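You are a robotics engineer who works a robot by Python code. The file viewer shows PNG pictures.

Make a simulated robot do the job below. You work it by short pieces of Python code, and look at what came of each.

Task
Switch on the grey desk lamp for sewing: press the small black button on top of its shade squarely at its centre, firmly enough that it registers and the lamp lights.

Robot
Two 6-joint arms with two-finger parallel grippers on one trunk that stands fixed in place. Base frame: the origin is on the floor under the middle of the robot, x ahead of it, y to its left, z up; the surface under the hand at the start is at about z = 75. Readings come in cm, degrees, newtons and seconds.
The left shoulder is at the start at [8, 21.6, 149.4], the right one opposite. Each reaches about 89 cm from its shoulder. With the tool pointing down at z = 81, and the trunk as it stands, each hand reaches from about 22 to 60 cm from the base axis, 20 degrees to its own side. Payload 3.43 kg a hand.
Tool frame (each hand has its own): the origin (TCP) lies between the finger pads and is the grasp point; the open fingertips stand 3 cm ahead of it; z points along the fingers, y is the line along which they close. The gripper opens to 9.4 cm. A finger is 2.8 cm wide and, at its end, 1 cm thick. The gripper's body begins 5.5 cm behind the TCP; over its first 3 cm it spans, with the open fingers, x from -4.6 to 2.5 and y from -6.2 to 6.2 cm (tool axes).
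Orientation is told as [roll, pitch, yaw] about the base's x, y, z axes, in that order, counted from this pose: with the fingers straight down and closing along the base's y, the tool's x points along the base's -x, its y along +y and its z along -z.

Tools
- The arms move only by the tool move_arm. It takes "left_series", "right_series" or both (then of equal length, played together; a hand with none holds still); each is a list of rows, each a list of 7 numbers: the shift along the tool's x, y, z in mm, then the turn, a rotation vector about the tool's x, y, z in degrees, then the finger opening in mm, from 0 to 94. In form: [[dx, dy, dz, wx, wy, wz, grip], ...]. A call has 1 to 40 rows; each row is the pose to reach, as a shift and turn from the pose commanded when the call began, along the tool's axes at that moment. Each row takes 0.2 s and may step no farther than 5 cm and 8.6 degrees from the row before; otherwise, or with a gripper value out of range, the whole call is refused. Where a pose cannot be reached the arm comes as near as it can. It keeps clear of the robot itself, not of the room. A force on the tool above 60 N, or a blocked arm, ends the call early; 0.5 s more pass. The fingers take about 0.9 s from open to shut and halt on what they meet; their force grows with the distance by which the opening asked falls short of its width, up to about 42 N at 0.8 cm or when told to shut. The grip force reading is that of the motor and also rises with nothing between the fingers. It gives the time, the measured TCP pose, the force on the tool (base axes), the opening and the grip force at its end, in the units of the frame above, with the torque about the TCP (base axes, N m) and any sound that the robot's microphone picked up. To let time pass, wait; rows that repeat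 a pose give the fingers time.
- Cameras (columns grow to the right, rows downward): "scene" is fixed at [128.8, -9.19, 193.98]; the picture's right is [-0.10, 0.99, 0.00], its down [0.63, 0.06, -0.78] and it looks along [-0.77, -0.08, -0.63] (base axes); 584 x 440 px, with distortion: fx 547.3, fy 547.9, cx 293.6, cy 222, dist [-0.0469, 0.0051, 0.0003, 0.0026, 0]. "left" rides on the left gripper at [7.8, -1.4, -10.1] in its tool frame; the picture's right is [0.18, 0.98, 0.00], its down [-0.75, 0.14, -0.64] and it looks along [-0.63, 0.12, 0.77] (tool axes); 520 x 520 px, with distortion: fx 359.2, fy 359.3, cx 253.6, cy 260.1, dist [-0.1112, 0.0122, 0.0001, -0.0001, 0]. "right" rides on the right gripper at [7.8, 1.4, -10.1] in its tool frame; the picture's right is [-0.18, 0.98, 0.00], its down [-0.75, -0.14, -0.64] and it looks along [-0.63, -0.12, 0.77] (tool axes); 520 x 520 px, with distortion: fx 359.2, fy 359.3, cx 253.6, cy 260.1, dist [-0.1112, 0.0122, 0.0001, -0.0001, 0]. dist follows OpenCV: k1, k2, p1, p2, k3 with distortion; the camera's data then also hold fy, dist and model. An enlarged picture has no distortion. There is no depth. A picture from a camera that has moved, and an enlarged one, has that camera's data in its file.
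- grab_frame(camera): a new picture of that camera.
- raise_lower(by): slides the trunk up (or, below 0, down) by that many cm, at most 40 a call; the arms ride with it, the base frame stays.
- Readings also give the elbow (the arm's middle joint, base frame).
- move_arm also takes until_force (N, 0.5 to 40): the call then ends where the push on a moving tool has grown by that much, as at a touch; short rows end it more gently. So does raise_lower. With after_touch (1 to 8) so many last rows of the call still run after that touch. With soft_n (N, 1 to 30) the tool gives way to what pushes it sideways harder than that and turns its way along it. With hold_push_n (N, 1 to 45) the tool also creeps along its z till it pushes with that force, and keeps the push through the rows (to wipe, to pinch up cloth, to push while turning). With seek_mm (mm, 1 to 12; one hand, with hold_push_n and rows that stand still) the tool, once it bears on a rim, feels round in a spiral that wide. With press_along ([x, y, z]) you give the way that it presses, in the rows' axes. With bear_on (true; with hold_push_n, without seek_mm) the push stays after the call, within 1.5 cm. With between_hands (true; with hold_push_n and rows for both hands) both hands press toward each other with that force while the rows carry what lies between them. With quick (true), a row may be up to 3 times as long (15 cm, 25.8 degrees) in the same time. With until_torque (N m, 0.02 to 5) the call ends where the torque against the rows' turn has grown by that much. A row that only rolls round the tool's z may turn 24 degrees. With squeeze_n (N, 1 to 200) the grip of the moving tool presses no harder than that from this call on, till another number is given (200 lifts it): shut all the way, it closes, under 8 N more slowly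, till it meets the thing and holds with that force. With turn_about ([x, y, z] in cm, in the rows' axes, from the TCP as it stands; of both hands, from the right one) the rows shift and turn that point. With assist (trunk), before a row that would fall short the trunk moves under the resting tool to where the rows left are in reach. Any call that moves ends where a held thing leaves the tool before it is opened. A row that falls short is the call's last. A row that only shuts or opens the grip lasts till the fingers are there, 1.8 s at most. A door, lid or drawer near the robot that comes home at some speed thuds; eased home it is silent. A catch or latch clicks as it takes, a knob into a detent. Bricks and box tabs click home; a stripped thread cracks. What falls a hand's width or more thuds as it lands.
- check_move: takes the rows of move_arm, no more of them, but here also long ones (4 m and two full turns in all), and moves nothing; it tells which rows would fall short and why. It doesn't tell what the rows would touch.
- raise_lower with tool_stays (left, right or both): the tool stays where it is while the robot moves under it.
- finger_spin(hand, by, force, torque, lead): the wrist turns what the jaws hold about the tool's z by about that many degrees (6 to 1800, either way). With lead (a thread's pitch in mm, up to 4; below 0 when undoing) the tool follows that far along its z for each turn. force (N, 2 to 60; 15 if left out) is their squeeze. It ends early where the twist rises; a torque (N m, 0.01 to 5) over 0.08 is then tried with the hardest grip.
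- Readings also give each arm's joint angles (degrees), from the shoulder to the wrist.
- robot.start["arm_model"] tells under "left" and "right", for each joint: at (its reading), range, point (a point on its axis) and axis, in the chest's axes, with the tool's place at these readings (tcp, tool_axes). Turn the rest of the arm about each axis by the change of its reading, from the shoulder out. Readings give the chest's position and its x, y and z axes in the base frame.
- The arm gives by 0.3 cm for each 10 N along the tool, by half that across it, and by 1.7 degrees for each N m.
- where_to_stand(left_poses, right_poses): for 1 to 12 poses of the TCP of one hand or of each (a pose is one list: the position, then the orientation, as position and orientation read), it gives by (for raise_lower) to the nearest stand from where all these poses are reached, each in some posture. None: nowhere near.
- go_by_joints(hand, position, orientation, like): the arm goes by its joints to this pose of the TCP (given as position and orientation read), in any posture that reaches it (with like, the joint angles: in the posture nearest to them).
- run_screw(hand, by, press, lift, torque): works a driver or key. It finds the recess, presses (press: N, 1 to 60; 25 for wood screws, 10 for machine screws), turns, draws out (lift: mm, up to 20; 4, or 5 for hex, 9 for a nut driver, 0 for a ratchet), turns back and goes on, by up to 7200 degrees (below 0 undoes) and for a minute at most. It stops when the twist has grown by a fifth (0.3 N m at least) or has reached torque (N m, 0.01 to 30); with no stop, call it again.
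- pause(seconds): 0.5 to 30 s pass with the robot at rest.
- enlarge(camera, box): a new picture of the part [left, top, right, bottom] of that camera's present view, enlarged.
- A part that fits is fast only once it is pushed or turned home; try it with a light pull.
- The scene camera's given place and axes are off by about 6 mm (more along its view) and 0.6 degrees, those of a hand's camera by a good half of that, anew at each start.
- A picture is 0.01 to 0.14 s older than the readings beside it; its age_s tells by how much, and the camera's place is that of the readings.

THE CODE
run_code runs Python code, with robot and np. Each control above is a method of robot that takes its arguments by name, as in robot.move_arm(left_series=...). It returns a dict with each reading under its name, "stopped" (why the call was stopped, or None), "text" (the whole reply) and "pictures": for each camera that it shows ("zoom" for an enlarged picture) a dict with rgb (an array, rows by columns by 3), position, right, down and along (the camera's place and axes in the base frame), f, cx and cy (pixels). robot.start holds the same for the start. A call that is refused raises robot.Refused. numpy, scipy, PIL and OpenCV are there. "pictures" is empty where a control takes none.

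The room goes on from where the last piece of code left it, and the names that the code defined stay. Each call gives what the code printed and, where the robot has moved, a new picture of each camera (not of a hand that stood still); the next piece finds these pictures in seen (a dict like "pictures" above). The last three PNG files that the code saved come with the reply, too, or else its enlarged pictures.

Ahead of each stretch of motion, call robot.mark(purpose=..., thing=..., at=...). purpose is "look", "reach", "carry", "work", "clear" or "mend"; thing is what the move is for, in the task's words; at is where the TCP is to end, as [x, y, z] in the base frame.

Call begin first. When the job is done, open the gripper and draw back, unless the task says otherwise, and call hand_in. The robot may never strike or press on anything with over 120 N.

Request:
begin()

```text
The code runs in /workdir/runs/start0.
time_s: 0.0
left_position: [68.32, 21.57, 117.16]
left_orientation: [0.0, 0.0, 0.1]
left_wrist_force: [0.5, 0.0, -1.0]
left_torque: [-0.02, -0.02, -0.04]
left_opening: 9.41
left_grasp_force: 0.0
left_joint angles: [0.0, 48.6, 0.0, 65.0, 0.0, -113.7, 0.0]
left_elbow: [37.44, 21.59, 128.15]
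right_position: [68.25, -21.56, 116.14]
right_orientation: [0.0, -0.1, 0.0]
right_wrist_force: [-0.2, 0.9, -0.2]
right_torque: [0.01, -0.02, -0.01]
right_opening: 9.41
right_grasp_force: 0.0
right_joint angles: [0.0, 48.2, 0.0, 64.4, 0.0, -112.6, 0.0]
right_elbow: [37.57, -21.38, 127.74]
trunk travel left (down, up): [-82.5, 1.5]
chest position: [0.08, 0.0, 149.43]
chest axes: [[1.0, 0.0, -0.0003], [0.0, 1.0, 0.0], [0.0003, 0.0, 1.0]]
at 0 s; pictures: scene, right, left
```

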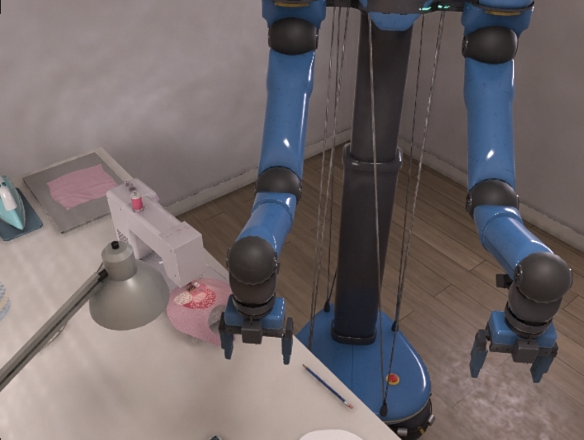

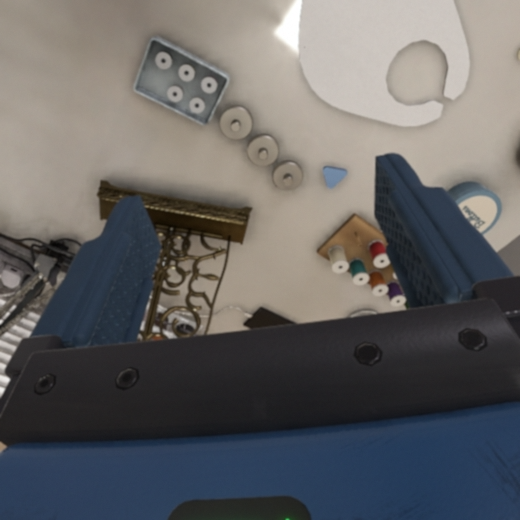

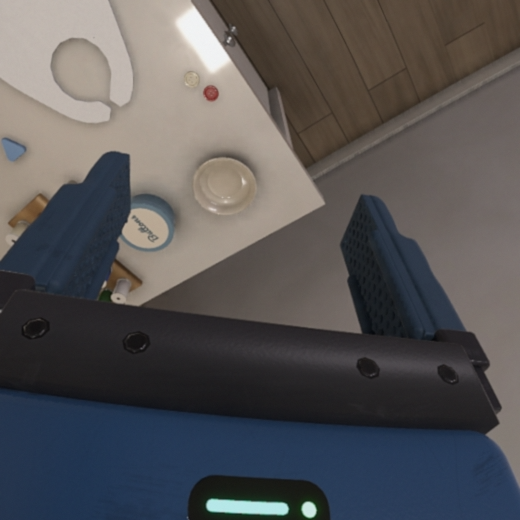

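```python
import numpy as np, cv2
from PIL import Image
S=robot.start
print(S.keys())
for k,p in S['pictures'].items(): print(k,{a:b for a,b in p.items() if a!='rgb'})
print(S['arm_model'])
z1=robot.enlarge(camera='scene',box=[70,215,190,335])
z2=robot.enlarge(camera='scene',box=[85,220,145,280])
z3=robot.enlarge(camera='scene',box=[0,140,300,440])
for i,z in enumerate([z1,z2,z3]):
    p=z['pictures']['zoom']; print({a:b for a,b in p.items() if a!='rgb'},p['rgb'].shape)
    Image.fromarray(p['rgb']).save(f'z{i}.png')
```

```text
dict_keys(['stopped', 'text', 'time_s', 'left_position', 'left_orientation', 'left_wrist_force', 'left_torque', 'left_opening', 'left_grasp_force', 'left_joint angles', 'left_elbow', 'right_position', 'right_orientation', 'right_wrist_force', 'right_torque', 'right_opening', 'right_grasp_force', 'right_joint angles', 'right_elbow', 'trunk travel left (down, up)', 'chest position', 'chest axes', 'pictures', 'arm_model'])
scene {'position': array([128.8 ,  -9.19, 193.98]), 'right': array([-0.1012,  0.9949,  0.    ]), 'down': array([ 0.626 ,  0.0637, -0.7772]), 'along': array([-0.7732, -0.0787, -0.6292]), 'f': 547.3, 'cx': 293.6, 'cy': 222.0, 'fy': 547.9, 'dist': array([-0.0469,  0.0051,  0.0003,  0.0026,  0.    ]), 'model': 'radial', 'age_s': 0.014}
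right {'position': array([ 60.36, -20.03, 126.39]), 'right': array([ 0.1835,  0.983 , -0.0011]), 'down': array([ 0.7538, -0.1399,  0.6421]), 'along': array([ 0.631 , -0.1187, -0.7666]), 'f': 359.2, 'cx': 253.6, 'cy': 260.1, 'fy': 359.3, 'dist': array([-1.112e-01,  1.220e-02,  1.000e-04, -1.000e-04,  0.000e+00]), 'model': 'radial', 'age_s': 0.037}
left {'position': array([ 60.43,  20.16, 127.14]), 'right': array([-1.827e-01,  9.832e-01,  4.000e-04]), 'down': array([0.7537, 0.1398, 0.6423]), 'along': array([ 0.6315,  0.1177, -0.7665]), 'f': 359.2, 'cx': 253.6, 'cy': 260.1, 'fy': 359.3, 'dist': array([-1.112e-01,  1.220e-02,  1.000e-04, -1.000e-04,  0.000e+00]), 'model': 'radial', 'age_s': 0.024}
{'left': {'at': [0.0, 48.64, 0.0, 65.03, -0.01, -113.67, -0.03], 'range': [[-107.0, 107.0], [-66.0, 124.0], [0.0, 0.0], [2.0, 147.0], [-164.0, 164.0], [-115.0, 115.0], [-172.0, 172.0]], 'point': [[7.94, 21.56, 10.21], [7.95, 21.56, 0.02], [16.11, 21.56, -7.16], [37.6, 21.56, -21.14], [48.4, 21.56, -20.45], [68.17, 21.57, -11.77], [68.17, 21.57, -18.77]], 'axis': [[-0.0003, 0.0, 1.0], [0.0, -1.0, 0.0], [0.0, 0.0, 0.0], [0.0, -1.0, 0.0], [-0.9157, 0.0, -0.4018], [0.0001, -1.0, -0.0001], [-0.0004, -0.0001, 1.0]], 'slides': [False, False, False, False, False, False, False], 'tcp': [68.18, 21.57, -32.27], 'tool_axes': [[-1.0, 0.0005, -0.0004], [0.0005, 1.0, 0.0001], [0.0004, 0.0001, -1.0]]}, 'right': {'at': [0.0, 48.17, 0.0, 64.4, -0.01, -112.56, 0.0], 'range': [[-107.0, 107.0], [-66.0, 124.0], [0.0, 0.0], [2.0, 147.0], [-164.0, 164.0], [-115.0, 115.0], [-172.0, 172.0]], 'point': [[7.94, -21.56, 10.21], [7.95, -21.56, 0.02], [16.05, -21.56, -7.23], [37.43, -21.56, -21.38], [48.23, -21.56, -20.9], [68.17, -21.56, -12.6], [68.17, -21.56, -19.6]], 'axis': [[0.0003, 0.0, -1.0], [0.0, -1.0,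 0.0], [0.0, 0.0, 0.0], [0.0, -1.0, 0.0], [0.9233, 0.0, 0.3841], [0.0, -1.0, 0.0001], [0.0004, -0.0001, -1.0]], 'slides': [False, False, False, False, False, False, False], 'tcp': [68.18, -21.56, -33.1], 'tool_axes': [[-1.0, 0.0, -0.0004], [0.0, 1.0, -0.0001], [0.0004, -0.0001, -1.0]]}}
{'position': array([128.8 ,  -9.19, 193.98]), 'right': array([-0.1012,  0.9949,  0.    ]), 'down': array([ 0.626 ,  0.0637, -0.7772]), 'along': array([-0.7732, -0.0787, -0.6292]), 'f': 1997.2, 'cx': 895.1, 'cy': 25.9, 'age_s': 0.014} (443, 584, 3)
{'position': array([128.8 ,  -9.19, 193.98]), 'right': array([-0.1012,  0.9949,  0.    ]), 'down': array([ 0.626 ,  0.0637, -0.7772]), 'along': array([-0.7732, -0.0787, -0.6292]), 'f': 4005.3, 'cx': 1610.1, 'cy': 15.1, 'age_s': 0.014} (443, 584, 3)
{'position': array([128.8 ,  -9.19, 193.98]), 'right': array([-0.1012,  0.9949,  0.    ]), 'down': array([ 0.626 ,  0.0637, -0.7772]), 'along': array([-0.7732, -0.0787, -0.6292]), 'f': 791.1, 'cx': 435.4, 'cy': 120.5, 'age_s': 0.014} (443, 584, 3)
at 0 s; pictures: z0.png, z1.png, z2.png
```

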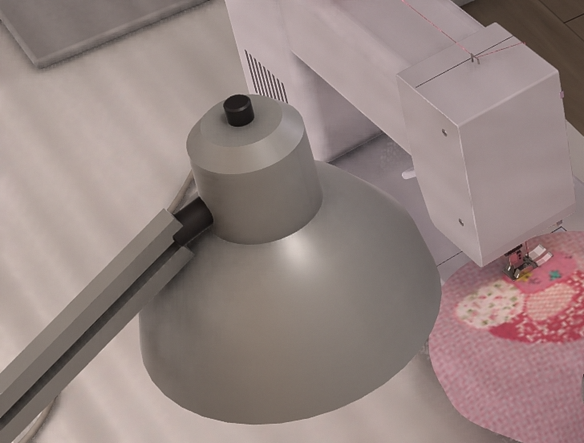

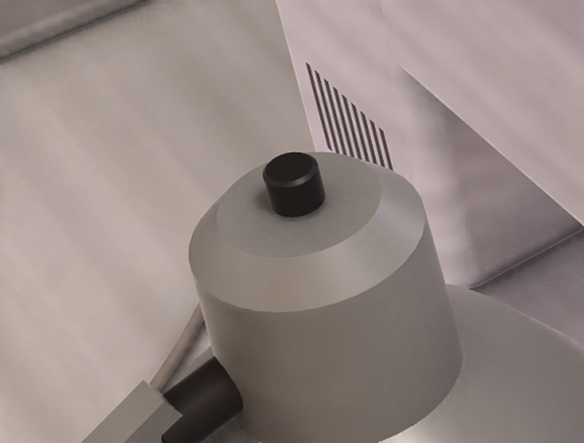

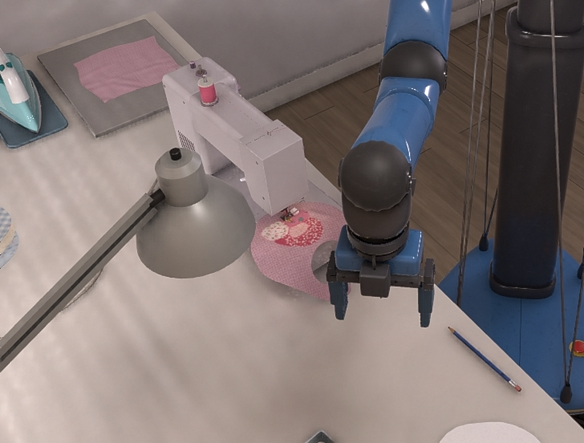

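```python
za=robot.enlarge(camera='right',box=[0,200,160,360])
zb=robot.enlarge(camera='scene',box=[0,260,160,420])
zc=robot.enlarge(camera='right',box=[0,0,520,520])
for i,z in enumerate([za,zb,zc]):
    p=z['pictures']['zoom']; print({a:b for a,b in p.items() if a!='rgb'},p['rgb'].shape)
    Image.fromarray(p['rgb']).save(f'y{i}.png')
```

```text
{'position': array([ 60.36, -20.03, 126.39]), 'right': array([ 0.1835,  0.983 , -0.0011]), 'down': array([ 0.7538, -0.1399,  0.6421]), 'along': array([ 0.631 , -0.1187, -0.7666]), 'f': 1050.8, 'cx': 795.8, 'cy': 196.9, 'age_s': 0.037} (520, 520, 3)
{'position': array([128.8 ,  -9.19, 193.98]), 'right': array([-0.1012,  0.9949,  0.    ]), 'down': array([ 0.626 ,  0.0637, -0.7772]), 'along': array([-0.7732, -0.0787, -0.6292]), 'f': 1476.5, 'cx': 812.8, 'cy': -102.8, 'age_s': 0.014} (443, 584, 3)
{'position': array([ 60.36, -20.03, 126.39]), 'right': array([ 0.1835,  0.983 , -0.0011]), 'down': array([ 0.7538, -0.1399,  0.6421]), 'along': array([ 0.631 , -0.1187, -0.7666]), 'f': 311.0, 'cx': 252.4, 'cy': 260.1, 'age_s': 0.037} (520, 520, 3)
at 0 s; pictures: y0.png, y1.png, y2.png
```

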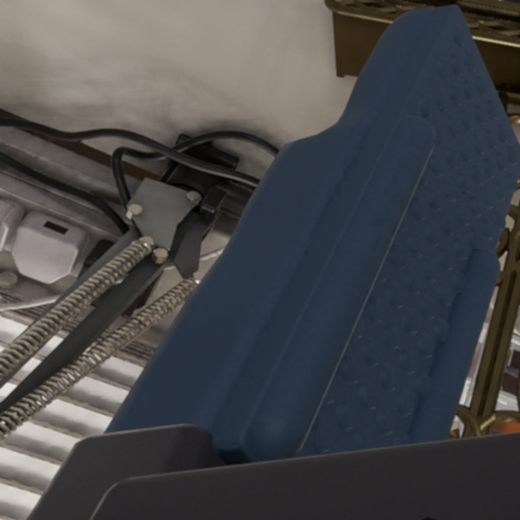

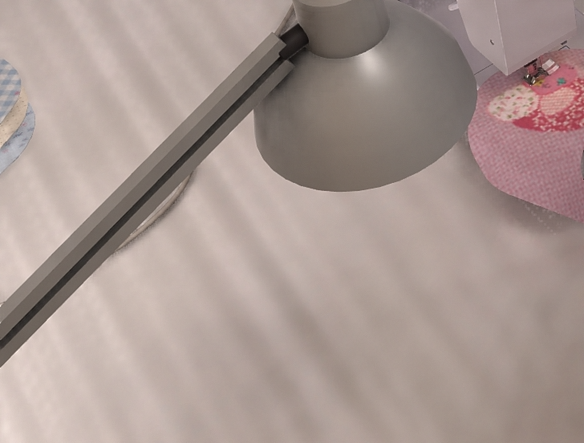

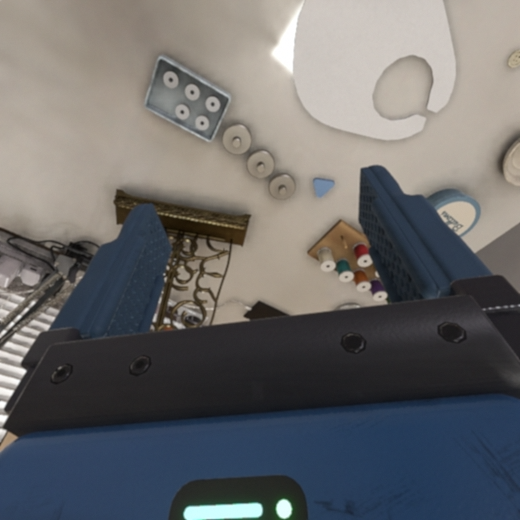

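```python
from scipy.spatial.transform import Rotation as Rot
from scipy.optimize import least_squares
def ray(p,u,v):
    if 'dist' in p:
        K=np.array([[p['f'],0,p['cx']],[0,p['fy'],p['cy']],[0,0,1]])
        x,y=cv2.undistortPoints(np.array([[[u,v]]],float),K,np.array(p['dist']))[0,0]
    else: x,y=(u-p['cx'])/p['f'],(v-p['cy'])/p['f']
    return np.array(p['position']), p['along']+x*p['right']+y*p['down']
def onz(p,u,v,z):
    o,d=ray(p,u,v); return o+d*(z-o[2])/d[2]
def proj(p,X):
    X=np.atleast_2d(X)-p['position']; c=np.stack([X@p['right'],X@p['down'],X@p['along']],1)
    if 'dist' in p:
        K=np.array([[p['f'],0,p['cx']],[0,p['fy'],p['cy']],[0,0,1]])
        return cv2.projectPoints(c,np.zeros(3),np.zeros(3),K,np.array(p['dist']))[0][:,0]
    return np.stack([p['cx']+p['f']*c[:,0]/c[:,2],p['cy']+p['f']*c[:,1]/c[:,2]],1)
P=lambda z:z['pictures']['zoom']
print('foot',onz(P(za),203,160,76))
for z in (105,110,115,120,125,130):
    X=onz(P(z2),290,167,z); t=(X-P(z2)['position'])@P(z2)['along']
    print(z,X.round(1),'button d',54/4005*t,'cap',243/4005*t,'shade',300/1997*(t+10))
zz=robot.enlarge(camera='scene',box=[95,233,140,283]); p=P(zz); print({a:b for a,b in p.items() if a!='rgb'})
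Image.fromarray(p['rgb']).resize((1168,886),Image.BICUBIC).save('a.png')
Image.fromarray(P(z1)['rgb']).resize((1168,886),Image.BICUBIC).save('b.png')
```

```text
foot [ 92.37647221 -62.73944907  76.        ]
105 [ 32.1 -63.8 105. ] button d 1.8213211470417787 cap 8.195945161688003 shade 21.794890095983764
110 [ 37.5 -60.7 110. ] button d 1.7189767355424657 cap 7.735395309941095 shade 20.654598080029974
115 [ 42.9 -57.7 115. ] button d 1.6166323240431522 cap 7.274845458194184 shade 19.51430606407618
120 [ 48.4 -54.6 120. ] button d 1.5142879125438389 cap 6.814295606447275 shade 18.37401404812239
125 [ 53.8 -51.5 125. ] button d 1.4119435010445254 cap 6.353745754700364 shade 17.2337220321686
130 [ 59.2 -48.5 130. ] button d 1.309599089545212 cap 5.893195902953455 shade 16.093430016214807
{'position': array([128.8 ,  -9.19, 193.98]), 'right': array([-0.1012,  0.9949,  0.    ]), 'down': array([ 0.626 ,  0.0637, -0.7772]), 'along': array([-0.7732, -0.0787, -0.6292]), 'f': 4807.7, 'cx': 1851.5, 'cy': -96.8, 'age_s': 0.014}
at 0 s; pictures: a.png, b.png
```

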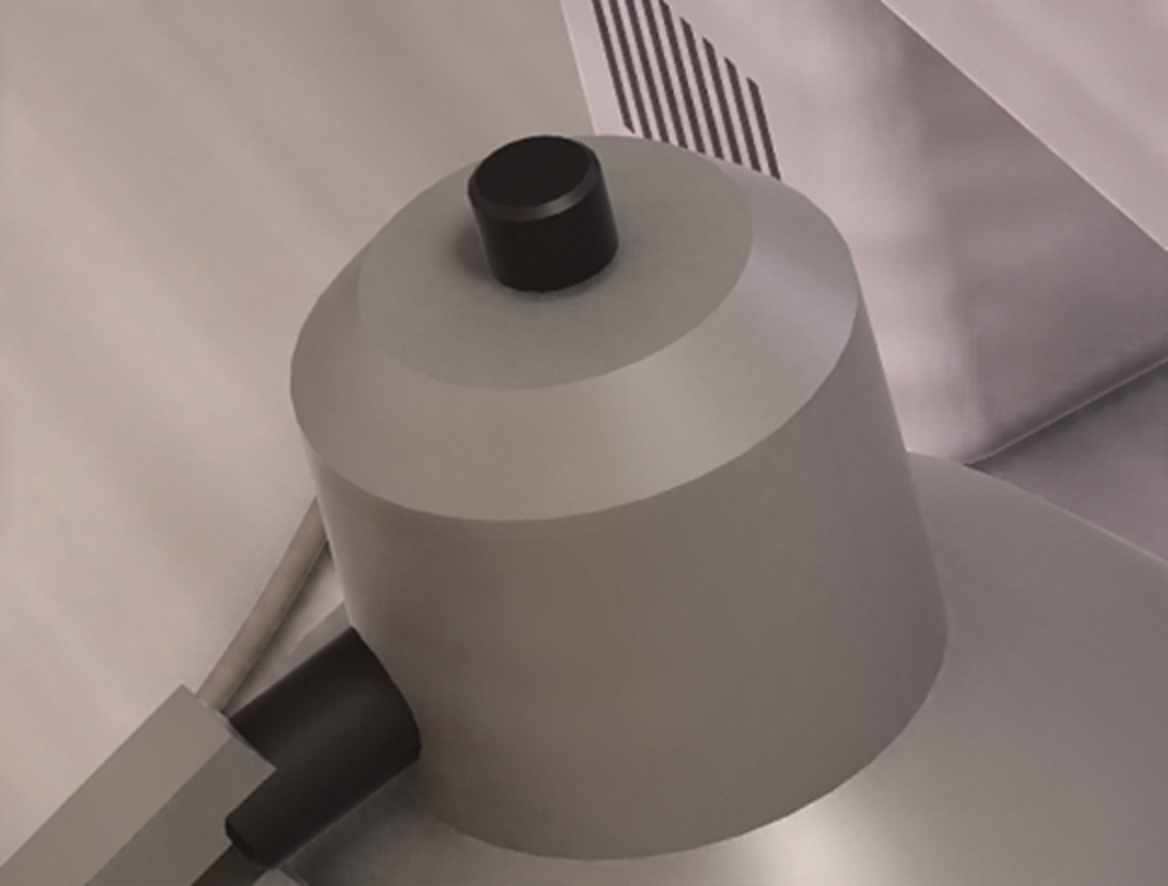

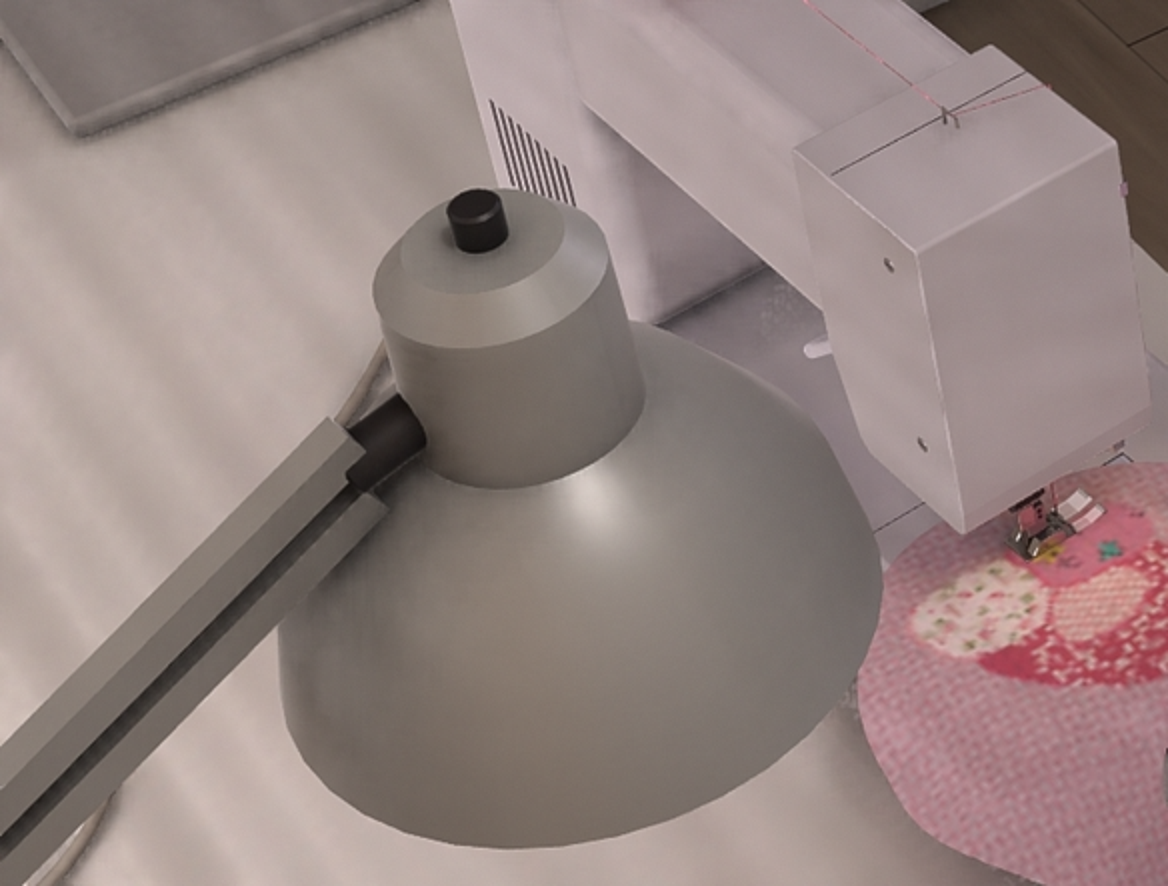

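```python
pa=P(zz); pb=P(z1)
h=lambda L:[((u+.5)/2-.5,(v+.5)/2-.5) for u,v in L]
circ=[(pa,h([(478,185),(495,203),(525,208),(560,198),(585,177),(588,158),(570,141),(540,137),(505,147),(484,166)])),
(pa,h([(358,295),(375,343),(420,373),(500,389),(580,381),(660,352),(720,305),(752,240),(740,190),(690,152),(620,136),(420,198),(375,245)])),
(pa,h([(291,385),(305,440),(350,483),(420,511),(510,521),(600,511),(700,477),(780,425),(838,355),(859,290)])),
(pa,h([(470,836),(540,855),(610,859),(700,847),(790,814),(870,760),(925,695),(947,635)])),
(pb,h([(290,730),(330,785),(400,827),(500,848),(600,840),(700,806),(790,745),(850,675),(880,600)]))]
def fit(zb_):
    def res(q):
        C=np.array([q[0],q[1],zb_]); n=np.array([q[2],q[3],1]); n/=np.linalg.norm(n)
        hs=[0,*q[4:8]]; r=[]
        for (p,pts),hh,rr in zip(circ,hs,q[8:]):
            c=C-hh*n
            for u,v in pts:
                o,d=ray(p,u,v); X=o+d*((c-o)@n)/(d@n); r.append(np.linalg.norm(X-c)-rr)
        return r
    X=onz(pa,266,86,zb_)
    s=least_squares(res,[X[0],X[1],0,0,1.2,2.5,8,16,.7,2.3,3.3,3.3,9]); return s
s=fit(120); print(s.x.round(3),np.std(s.fun))
a,b=[onz(pa,u,v,113) for u,v in h([(184,685),(230,729)])]; print(a,b,np.degrees(np.arctan2(*(b-a)[[1,0]])))
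for z in (110,115,120,125):
    X=onz(pa,266,86,z)
    az=np.degrees(np.arctan2(X[1]+21.56,X[0]-8))
    for lean in (0,10,20,30,40):
        R=Rot.from_euler('xyz',[0,-lean,az],degrees=True).as_matrix()
        T=X-3*(R@[0,0,-1])
        r=robot.where_to_stand(right_poses=[[*T,0,-lean,az]])
        print(z,X.round(1),round(az),lean,r['text'][:150])
```

```text
[ 4.8387e+01 -5.4602e+01  8.0000e-03  1.1000e-02  1.3970e+00  2.4940e+00
  7.9480e+00  1.7074e+01  6.2300e-01  2.2290e+00  3.2620e+00  3.3900e+00
  8.9530e+00] 0.02533384413209019
[ 50.27022877 -59.73699924 113.        ] [ 50.94101731 -58.9003097  113.        ] 51.28024269601093
110 [ 37.5 -60.7 110. ] -53 0 by: None
110 [ 37.5 -60.7 110. ] -53 10 by: None
110 [ 37.5 -60.7 110. ] -53 20 by: 0.0
110 [ 37.5 -60.7 110. ] -53 30 by: 0.0
110 [ 37.5 -60.7 110. ] -53 40 by: 0.0
115 [ 43.  -57.7 115. ] -46 0 by: None
115 [ 43.  -57.7 115. ] -46 10 by: None
115 [ 43.  -57.7 115. ] -46 20 by: 0.0
115 [ 43.  -57.7 115. ] -46 30 by: 0.0
115 [ 43.  -57.7 115. ] -46 40 by: 0.0
120 [ 48.4 -54.6 120. ] -39 0 by: None
120 [ 48.4 -54.6 120. ] -39 10 by: None
120 [ 48.4 -54.6 120. ] -39 20 by: None
120 [ 48.4 -54.6 120. ] -39 30 by: 0.0
120 [ 48.4 -54.6 120. ] -39 40 by: 0.0
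125 [ 53.8 -51.5 125. ] -33 0 by: None
125 [ 53.8 -51.5 125. ] -33 10 by: None
125 [ 53.8 -51.5 125. ] -33 20 by: None
125 [ 53.8 -51.5 125. ] -33 30 by: None
125 [ 53.8 -51.5 125. ] -33 40 by: 0.0
at 0 s; pictures: scene
```

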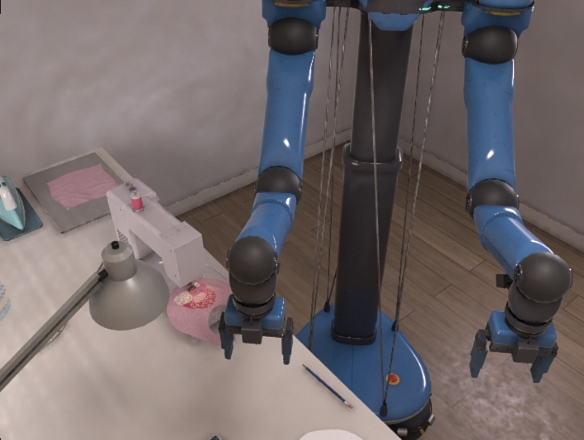

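```python
C=np.array([s.x[0],s.x[1],120])
for uv in [(352,628),(395,678),(418,730),(417,760),(385,697)]:
    o,d=ray(pa,*h([uv])[0]); A=d[:2]@d[:2]; e=o[:2]-C[:2]; B=2*e@d[:2]; c=e@e-3.35**2
    t=(-B-np.sqrt(B*B-4*A*c))/2/A; X=o+t*d; print(uv,X.round(2),np.degrees(np.arctan2(*(X-C)[[1,0]])))
for e in ([(352,628),(230,717)],[(417,760),(270,868)]):
    a,b=[onz(pa,u,v,113.5) for u,v in h(e)]; print(a,b,np.degrees(np.arctan2(*(b-a)[[1,0]])))
F=onz(P(za),195,175,79); print(F)
for z in (110,115,120,125,130,135):
    X=onz(pa,266,86,z); print(z,X.round(1),np.degrees(np.arctan2(*(F-X)[[1,0]])))
sc=S['pictures']['scene']
print('table edge',onz(sc,295,338,75),onz(sc,398,438,75),onz(sc,102,147,75))
print('needle',onz(pb,515,275,82), 'machine head top', [onz(pb,459,125,z).round(1) for z in (100,103,106)])
```

```text
code5:5: RuntimeWarning: invalid value encountered in sqrt
  t=(-B-np.sqrt(B*B-4*A*c))/2/A; X=o+t*d; print(uv,X.round(2),np.degrees(np.arctan2(*(X-C)[[1,0]])))
(352, 628) [nan nan nan] nan
(395, 678) [ 51.15 -56.49 114.29] -34.298287398968995
(418, 730) [ 51.25 -56.34 113.54] -31.204431818259675
(417, 760) [ 51.11 -56.55 112.89] -35.51245708575291
(385, 697) [ 50.85 -56.87 113.64] -42.69097443189616
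[ 49.60420268 -57.79006994 113.5       ] [ 51.22548244 -58.67067013 113.5       ] -28.508654110124617
[ 51.70198798 -56.18978792 113.5       ] [ 53.60894728 -57.24750798 113.5       ] -29.015517762403025
[ 91.39415431 -61.24604441  79.        ]
110 [ 37.5 -60.7 110. ] -0.5362451406480511
115 [ 43.  -57.7 115. ] -4.219137934453079
120 [ 48.4 -54.6 120. ] -8.780654456818567
125 [ 53.8 -51.5 125. ] -14.493560608904826
130 [ 59.3 -48.5 130. ] -21.688713633153025
135 [ 64.7 -45.4 135. ] -30.6940092673193
table edge [ 32.80493571 -18.59300724  75.        ] [59.79954345  8.23342483 75.        ] [ -59.04012755 -109.32015942   75.        ]
needle [ 24.5728704  -49.30107664  82.        ] machine head top [array([ 27.5, -50.4, 100. ]), array([ 30.7, -49.1, 103. ]), array([ 33.9, -47.8, 106. ])]
at 0 s; pictures: none, as the robot has not moved
```

```python
R0=np.diag([-1.,1,-1])
def RR(o): return Rot.from_euler('xyz',o,degrees=True).as_matrix()@R0
cmd=dict(p=np.array(S['right_position'],float),R=RR(S['right_orientation']))
def rows(poses):
    out=[]
    for p,R,g in poses:
        out.append([*(10*cmd['R'].T@(np.array(p)-cmd['p'])),*Rot.from_matrix(cmd['R'].T@R).as_rotvec(degrees=True),float(g)])
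    return [[float(x) for x in r] for r in out]
def path(p1,R1,n,g0,g1,via=None):
    p0,Ra=cmd['p'],cmd['R']; w=Rot.from_matrix(Ra.T@R1).as_rotvec(); p1=np.array(p1,float)
    via=(p0+p1)/2 if via is None else np.array(via,float); out=[]
    for i in range(1,n+1):
        t=i/n; e=t*t*(3-2*t)
        out.append(((1-e)**2*p0+2*e*(1-e)*via+e*e*p1,Ra@Rot.from_rotvec(w*e).as_matrix(),g0+(g1-g0)*min(1,t*1.5)))
    return out
def camat(p,R):
    c=S['pictures']['right']; Ri=RR(S['right_orientation']); M=R@Ri.T
    d={k:v for k,v in c.items() if k!='rgb'}
    d['position']=np.array(p)+M@(c['position']-np.array(S['right_position']))
    for k in('right','down','along'): d[k]=M@c[k]
    return d
p1=[56,-32,140]; R1=RR([0,-56,-20])
pp=path(p1,R1,16,94,0,via=[62,-23,129])
print(robot.check_move(right_series=rows(pp))['text'])
for z in (120,125,130,135,140): print(z,proj(camat(p1,R1),onz(pa,266,86,z)).round())
```

```text
right hand would fall short: row 4, 5, 6, 7, 8, 9, 10, 11, 12, 13, 14 (row 4: joint 5 at its end (1 is at the shoulder); short by 1.9 cm and 4.0 degrees; another posture of the arm reaches the last pose; with assist the robot looks for a place from which the rows are in reach)
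120 [[-234.  -50.]]
125 [[-84.  47.]]
130 [[ 31. 122.]]
135 [[134. 188.]]
140 [[217. 241.]]
at 0 s; pictures: scene
```

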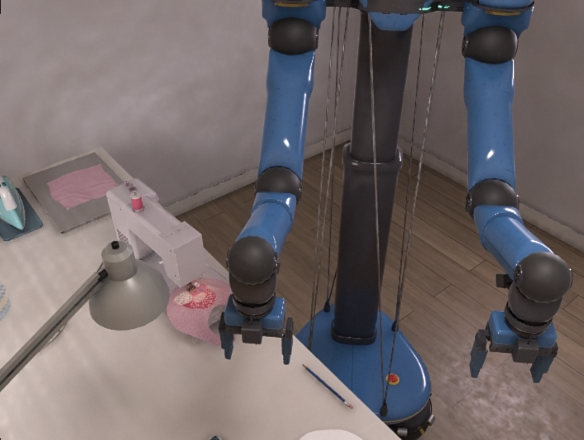

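```python
def wristpitch(p,R,zs=149.43):
    W=np.array(p)-20.5*R[:,2]-[8.03,-21.56,zs]; r=np.hypot(*W[:2]); D=np.linalg.norm(W); L1,L2=36.43,31.97
    f=np.arctan2(r,-W[2])+np.arccos(np.clip((D*D+L2*L2-L1*L1)/(2*D*L2),-1,1))+np.radians(6.62)
    fa=np.array([*(W[:2]/r*np.sin(f)),-np.cos(f)])
    return np.degrees(np.arccos(fa@R[:,2]))
print(wristpitch(cmd['p'],cmd['R']))
def path(p1,R1,n,g0,g1,via=None,lead=1.0):
    p0,Ra=cmd['p'],cmd['R']; w=Rot.from_matrix(Ra.T@R1).as_rotvec(); p1=np.array(p1,float)
    via=(p0+p1)/2 if via is None else np.array(via,float); out=[]
    for i in range(1,n+1):
        t=i/n; e=t*t*(3-2*t); er=1-(1-e)**lead
        out.append(((1-e)**2*p0+2*e*(1-e)*via+e*e*p1,Ra@Rot.from_rotvec(w*er).as_matrix(),g0+(g1-g0)*min(1,t*1.5)))
    return out
p1=[58,-32,140]; R1=RR([0,-54,-30])
pp=path(p1,R1,16,94,0,via=[65,-23,129],lead=1.3)
print([round(wristpitch(p,R),1) for p,R,g in pp])
print(robot.check_move(right_series=rows(pp))['text'])
for z in (120,125,130,135,140): print(z,proj(camat(p1,R1),onz(pa,266,86,z)).round())
```

```text
112.30302229511983
[np.float64(112.5), np.float64(113.1), np.float64(113.8), np.float64(114.3), np.float64(114.5), np.float64(114.4), np.float64(114.0), np.float64(113.5), np.float64(112.8), np.float64(112.2), np.float64(111.7), np.float64(111.5), np.float64(111.7), np.float64(112.1), np.float64(112.6), np.float64(112.9)]
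every row is in reach
120 [[-163.   -5.]]
125 [[-55.  61.]]
130 [[ 51. 127.]]
135 [[151. 190.]]
140 [[239. 245.]]
at 0 s; pictures: scene
```

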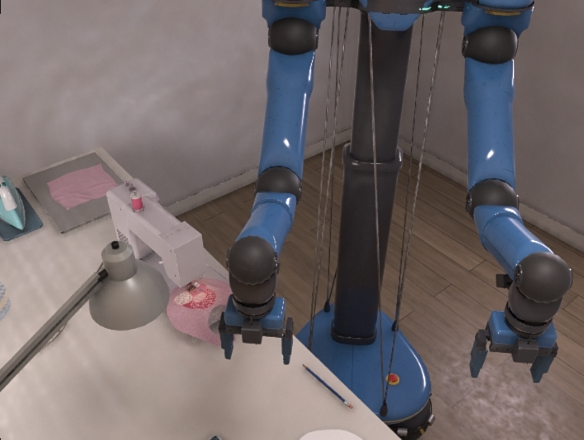

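```python
p1=[57,-32.5,139.5]; R1=RR([0,-55,-32])
pp=path(p1,R1,16,94,0,via=[64.5,-23,129],lead=1.35)
ck=robot.check_move(right_series=rows(pp))['text']; print(ck)
def go(pp,**k):
    r=robot.move_arm(right_series=rows(pp),**k)
    if not r['stopped']: cmd['p'],cmd['R']=np.array(pp[-1][0]),pp[-1][1]
    print(r['text']); return r
if 'every row' in ck:
    robot.mark(purpose='reach',thing='small black button on the lamp shade',at=p1)
    r1=go(pp)
```

```text
every row is in reach
time_s: 3.6
left_position: [68.3, 21.57, 117.17]
left_orientation: [0.0, 0.0, 0.1]
left_wrist_force: [-0.1, 0.4, -0.2]
left_torque: [0.03, 0.01, -0.02]
left_opening: 9.41
left_grasp_force: 0.0
left_joint angles: [0.0, 48.6, 0.0, 65.1, 0.0, -113.7, 0.0]
left_elbow: [37.44, 21.59, 128.15]
right_position: [57.09, -32.6, 139.51]
right_orientation: [-0.6, -54.9, -31.6]
right_wrist_force: [-0.8, 0.1, -0.1]
right_torque: [-0.01, -0.01, 0.02]
right_opening: 0.0
right_grasp_force: 32.6
right_joint angles: [3.3, 34.3, 0.0, 131.5, -25.5, -112.5, 7.0]
right_elbow: [31.4, -22.89, 121.36]
right joints allow a turn about the tool's z of: [160.0, -180.0]
trunk travel left (down, up): [-82.5, 1.5]
chest position: [0.08, 0.01, 149.43]
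chest axes: [[1.0, 0.0, -0.0003], [0.0, 1.0, -0.0001], [0.0003, 0.0001, 1.0]]
at 4 s; pictures: scene, right
```

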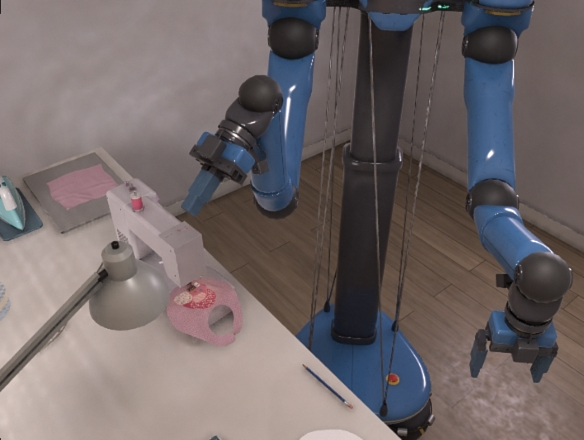

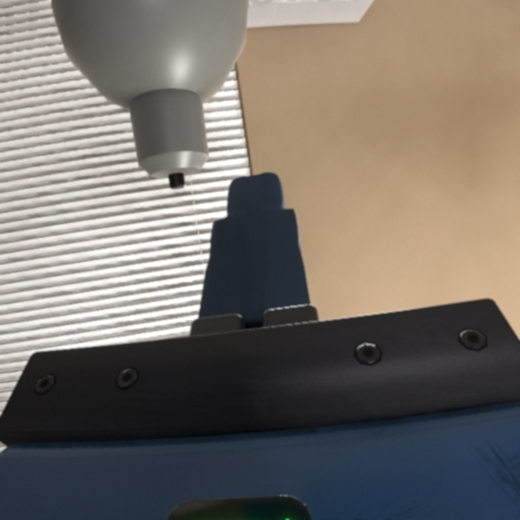

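```python
e1=P(robot.enlarge(camera='right',box=[130,110,300,280]))
e2=P(robot.enlarge(camera='scene',box=[165,165,235,225]))
e3=P(robot.enlarge(camera='right',box=[132,130,220,218]))
for i,p in enumerate([e1,e2,e3]):
    print({a:b for a,b in p.items() if a!='rgb'})
    im=Image.fromarray(p['rgb']); im.resize((im.width*2,im.height*2),Image.BICUBIC).save(f'e{i}.png')
```

```text
{'position': array([ 46.75, -24.46, 139.05]), 'right': array([0.6134, 0.7765, 0.1441]), 'down': array([-0.1485, -0.0658,  0.9868]), 'along': array([ 0.7757, -0.6266,  0.0749]), 'f': 1064.6, 'cx': 379.1, 'cy': 460.0, 'age_s': 0.046}
{'position': array([128.8 ,  -9.19, 193.98]), 'right': array([-0.1012,  0.9949,  0.    ]), 'down': array([ 0.626 ,  0.0637, -0.7772]), 'along': array([-0.7732, -0.0787, -0.6292]), 'f': 4027.4, 'cx': 983.6, 'cy': 420.8, 'age_s': 0.023}
{'position': array([ 46.75, -24.46, 139.05]), 'right': array([0.6134, 0.7765, 0.1441]), 'down': array([-0.1485, -0.0658,  0.9868]), 'along': array([ 0.7757, -0.6266,  0.0749]), 'f': 2038.6, 'cx': 710.3, 'cy': 759.4, 'age_s': 0.046}
at 4 s; pictures: e0.png, e1.png, e2.png
```

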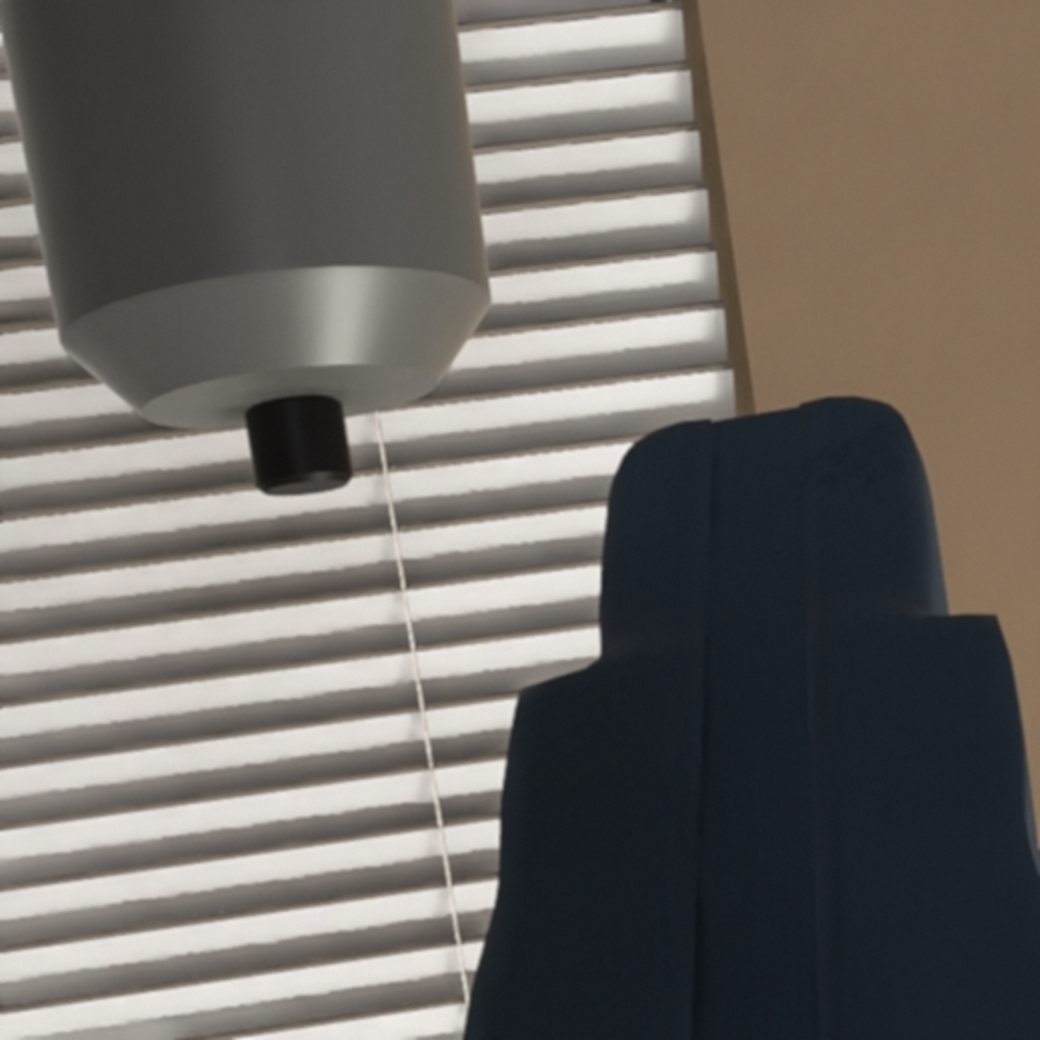

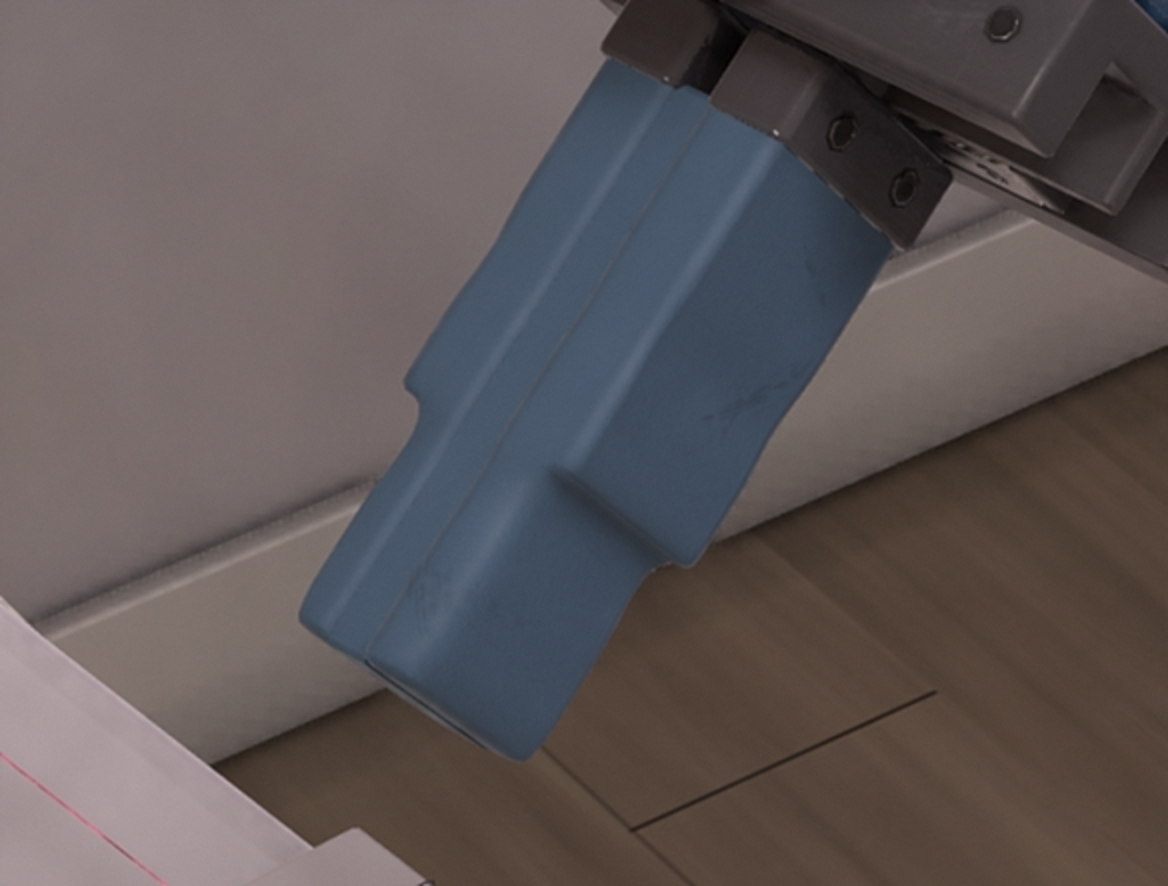

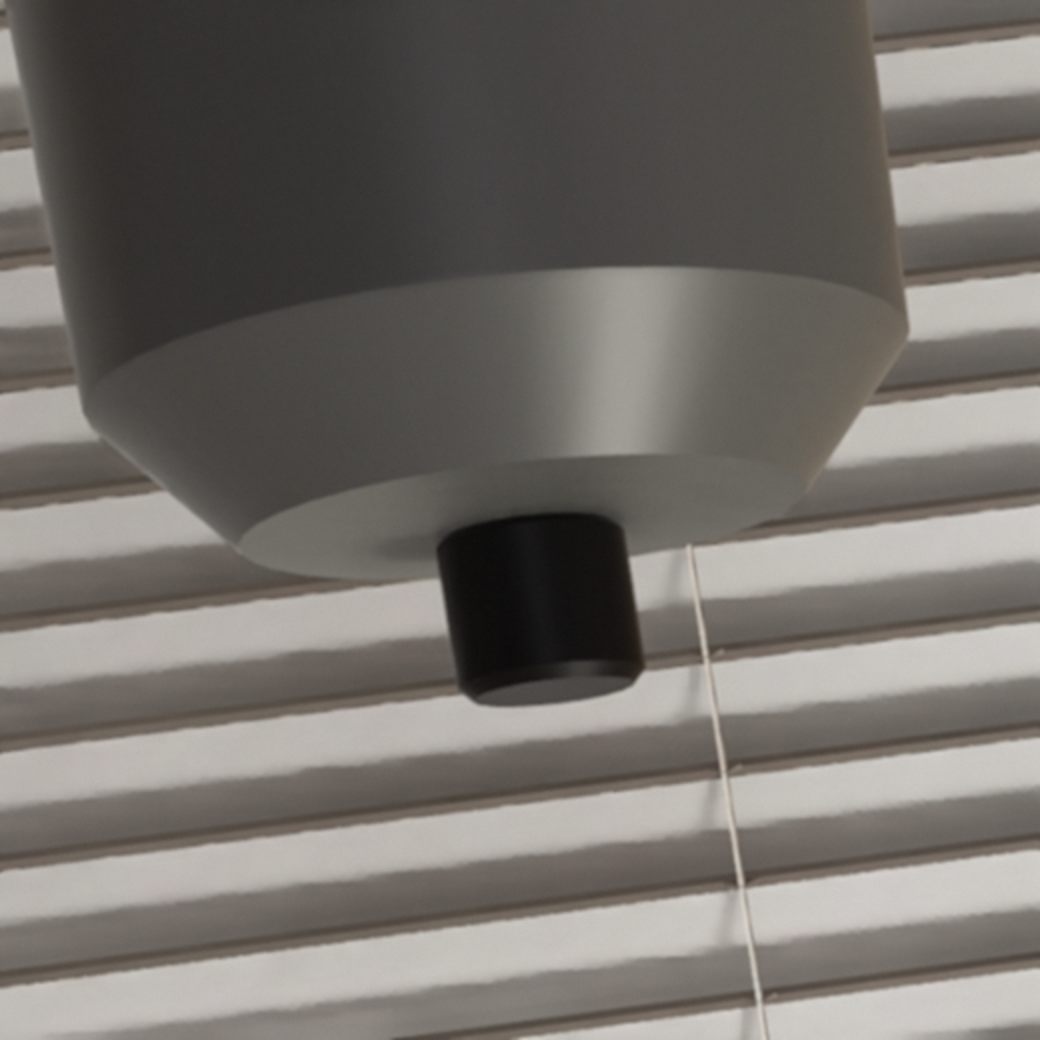

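```python
def tri(rs):
    A=np.zeros((3,3));b=np.zeros(3)
    for o,d in rs:
        d=d/np.linalg.norm(d); M=np.eye(3)-np.outer(d,d); A+=M; b+=M@o
    X=np.linalg.solve(A,b)
    return X,[np.linalg.norm(np.cross(X-o,d/np.linalg.norm(d))).round(2) for o,d in rs]
H=lambda u,v:h([(u,v)])[0]
rb_s=ray(pa,*H(534,172)); rb_1=ray(e3,*H(555,690))
B,e=tri([rb_s,rb_1]); print('button',B,e)
k=(193.98-B[2])/(193.98-120); print('scale',k,(s.x[4:]*k).round(2))
Tm=np.array(r1['right_position']); Rm=RR(r1['right_orientation'])
for q in [(-1.4,0,3),(1.4,0,3),(1.4,1,3),(-1.4,-1,3),(-1.1,0,3),(1.1,0,3),(1.1,1,3),(0,0,0)]:
    X=Tm+Rm@np.array(q); print(q,(proj(e2,X)*2+.5).round(),(proj(e1,X)*2+.5).round())
def intool(p,uv,ax,val,Tm,Rm):
    o,d=ray(p,*H(*uv)); o=Rm.T@(o-Tm); d=Rm.T@d; return (o+d*(val-o[ax])/d[ax]).round(2)
print('hand tip',intool(e1,(757,412),1,0,Tm,Rm),intool(e1,(757,412),2,3,Tm,Rm),intool(e1,(612,480),0,1.2,Tm,Rm),intool(e1,(920,450),0,1.2,Tm,Rm))
for uv,y in [((367,660),0),((300,620),-.9),((525,762),.9),((690,567),1.35),((555,468),1.35),((405,380),-1.35),((710,108),0),((893,245),1.6),((780,140),1.6)]: print(uv,intool(e2,uv,1,y,Tm,Rm))
az=np.degrees(np.arctan2(B[1]+21.56,B[0]-8.03)); print(az)
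for lean in (20,25,30,35,38,40,45):
    R=RR([0,-lean,az]); print(lean,[round(wristpitch(B+[0,0,dz]-R@[1.1,0,3],R),1) for dz in (-1,0,2,4)],[round(wristpitch(B+[0,0,dz]-R@[1.1,0,3],R,150.9),1) for dz in (-1,0,2,4)])
```

```text
button [ 64.76163604 -45.31055442 134.95040917] [np.float64(0.11), np.float64(0.11)]
scale 0.7979128254958971 [ 1.11  1.99  6.34 13.62  0.5   1.78  2.6   2.71  7.14]
(-1.4, 0, 3) [[352. 665.]] [[804. 736.]]
(1.4, 0, 3) [[480. 755.]] [[734. 405.]]
(1.4, 1, 3) [[541. 788.]] [[879. 380.]]
(-1.4, -1, 3) [[290. 631.]] [[677. 756.]]
(-1.1, 0, 3) [[366. 675.]] [[798. 704.]]
(1.1, 0, 3) [[467. 745.]] [[743. 445.]]
(1.1, 1, 3) [[528. 779.]] [[886. 420.]]
(0, 0, 0) [[557. 486.]] [[773. 832.]]
hand tip [0.58 0.   4.53] [1.33 0.14 3.  ] [ 1.2  -0.88  2.61] [1.2  1.21 2.31]
(367, 660) [-1.23  0.    2.86]
(300, 620) [-1.49 -0.9   2.85]
(525, 762) [1.   0.9  2.86]
(690, 567) [ 1.1   1.35 -0.01]
(555, 468) [-1.91  1.35  0.05]
(405, 380) [-1.62 -1.35 -0.08]
(710, 108) [-1.29  0.   -4.47]
(893, 245) [ 0.81  1.6  -4.34]
(780, 140) [-1.94  1.6  -4.38]
-22.71649859281564
20 [np.float64(123.3), np.float64(124.2), np.float64(125.7), np.float64(127.1)] [np.float64(122.1), np.float64(122.9), np.float64(124.6), np.float64(126.1)]
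25 [np.float64(120.9), np.float64(121.8), np.float64(123.4), np.float64(125.0)] [np.float64(119.5), np.float64(120.5), np.float64(122.2), np.float64(123.9)]
30 [np.float64(118.0), np.float64(118.9), np.float64(120.7), np.float64(122.4)] [np.float64(116.5), np.float64(117.5), np.float64(119.4), np.float64(121.2)]
35 [np.float64(114.6), np.float64(115.6), np.float64(117.6), np.float64(119.4)] [np.float64(113.0), np.float64(114.1), np.float64(116.2), np.float64(118.1)]
38 [np.float64(112.4), np.float64(113.4), np.float64(115.5), np.float64(117.4)] [np.float64(110.7), np.float64(111.8), np.float64(114.0), np.float64(116.0)]
40 [np.float64(110.8), np.float64(111.9), np.float64(114.0), np.float64(115.9)] [np.float64(109.1), np.float64(110.2), np.float64(112.4), np.float64(114.5)]
45 [np.float64(106.4), np.float64(107.6), np.float64(109.9), np.float64(112.0)] [np.float64(104.6), np.float64(105.8), np.float64(108.2), np.float64(110.4)]
at 4 s; pictures: none, as the robot has not moved
```

```python
tip=np.array([1.2,0,2.9])
R2=RR([0,-40,az]); p2=B+[0,0,1.9]-R2@tip
pp=path(p2,R2,11,0,0,via=(cmd['p']+p2)/2+[0,0,1.0])
print([round(wristpitch(p,R),1) for p,R,g in pp],[(p+R@tip)[2].round(1) for p,R,g in pp])
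ck=robot.check_move(right_series=rows(pp))['text']; print(ck)
if 'every row' in ck:
    robot.mark(purpose='reach',thing='small black button on the lamp shade',at=[float(x) for x in p2])
    r2=go(pp)
    f1=P(robot.enlarge(camera='right',box=[175,70,325,220]))
    f2=P(robot.enlarge(camera='scene',box=[85,208,150,263]))
    for i,p in enumerate([f1,f2]):
        print({a:b for a,b in p.items() if a!='rgb'})
        im=Image.fromarray(p['rgb']); im.resize((im.width*2,im.height*2),Image.BICUBIC).save(f'f{i}.png')
```

```text
[np.float64(112.3), np.float64(112.9), np.float64(113.6), np.float64(114.3), np.float64(114.7), np.float64(114.9), np.float64(114.8), np.float64(114.5), np.float64(114.1), np.float64(113.8), np.float64(113.6)] [np.float64(136.9), np.float64(137.0), np.float64(137.1), np.float64(137.3), np.float64(137.3), np.float64(137.3), np.float64(137.3), np.float64(137.1), np.float64(137.0), np.float64(136.9), np.float64(136.9)]
every row is in reach
time_s: 6.3
left_position: [68.3, 21.55, 117.18]
left_orientation: [0.0, 0.0, 0.1]
left_wrist_force: [-0.7, 0.8, 0.0]
left_torque: [0.0, -0.02, 0.0]
left_opening: 9.41
left_grasp_force: 0.0
left_joint angles: [0.0, 48.6, 0.0, 65.1, 0.0, -113.7, 0.0]
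left_elbow: [37.44, 21.59, 128.15]
right_position: [63.85, -44.92, 139.95]
right_orientation: [0.0, -39.9, -22.9]
right_wrist_force: [0.3, 0.1, -0.3]
right_torque: [-0.01, -0.01, -0.01]
right_opening: 0.0
right_grasp_force: 32.2
right_joint angles: [22.7, 49.8, 0.0, 104.1, -0.1, -113.9, 0.0]
right_elbow: [36.04, -33.04, 129.17]
right joints allow a turn about the tool's z of: [170.0, -170.0]
trunk travel left (down, up): [-82.5, 1.5]
chest position: [0.08, -0.02, 149.43]
chest axes: [[1.0, 0.0, -0.0003], [0.0, 1.0, 0.0001], [0.0003, -0.0001, 1.0]]
{'position': array([ 52.79, -38.68, 142.76]), 'right': array([0.5109, 0.8516, 0.117 ]), 'down': array([ 0.0988, -0.1934,  0.9762]), 'along': array([ 0.8539, -0.4872, -0.1829]), 'f': 1186.8, 'cx': 272.4, 'cy': 652.7, 'age_s': 0.047}
{'position': array([128.8 ,  -9.19, 193.98]), 'right': array([-0.1012,  0.9949,  0.    ]), 'down': array([ 0.626 ,  0.0637, -0.7772]), 'along': array([-0.7732, -0.0787, -0.6292]), 'f': 4370.0, 'cx': 1709.5, 'cy': 112.9, 'age_s': 0.024}
at 6 s; pictures: scene, right, f0.png, f1.png
```

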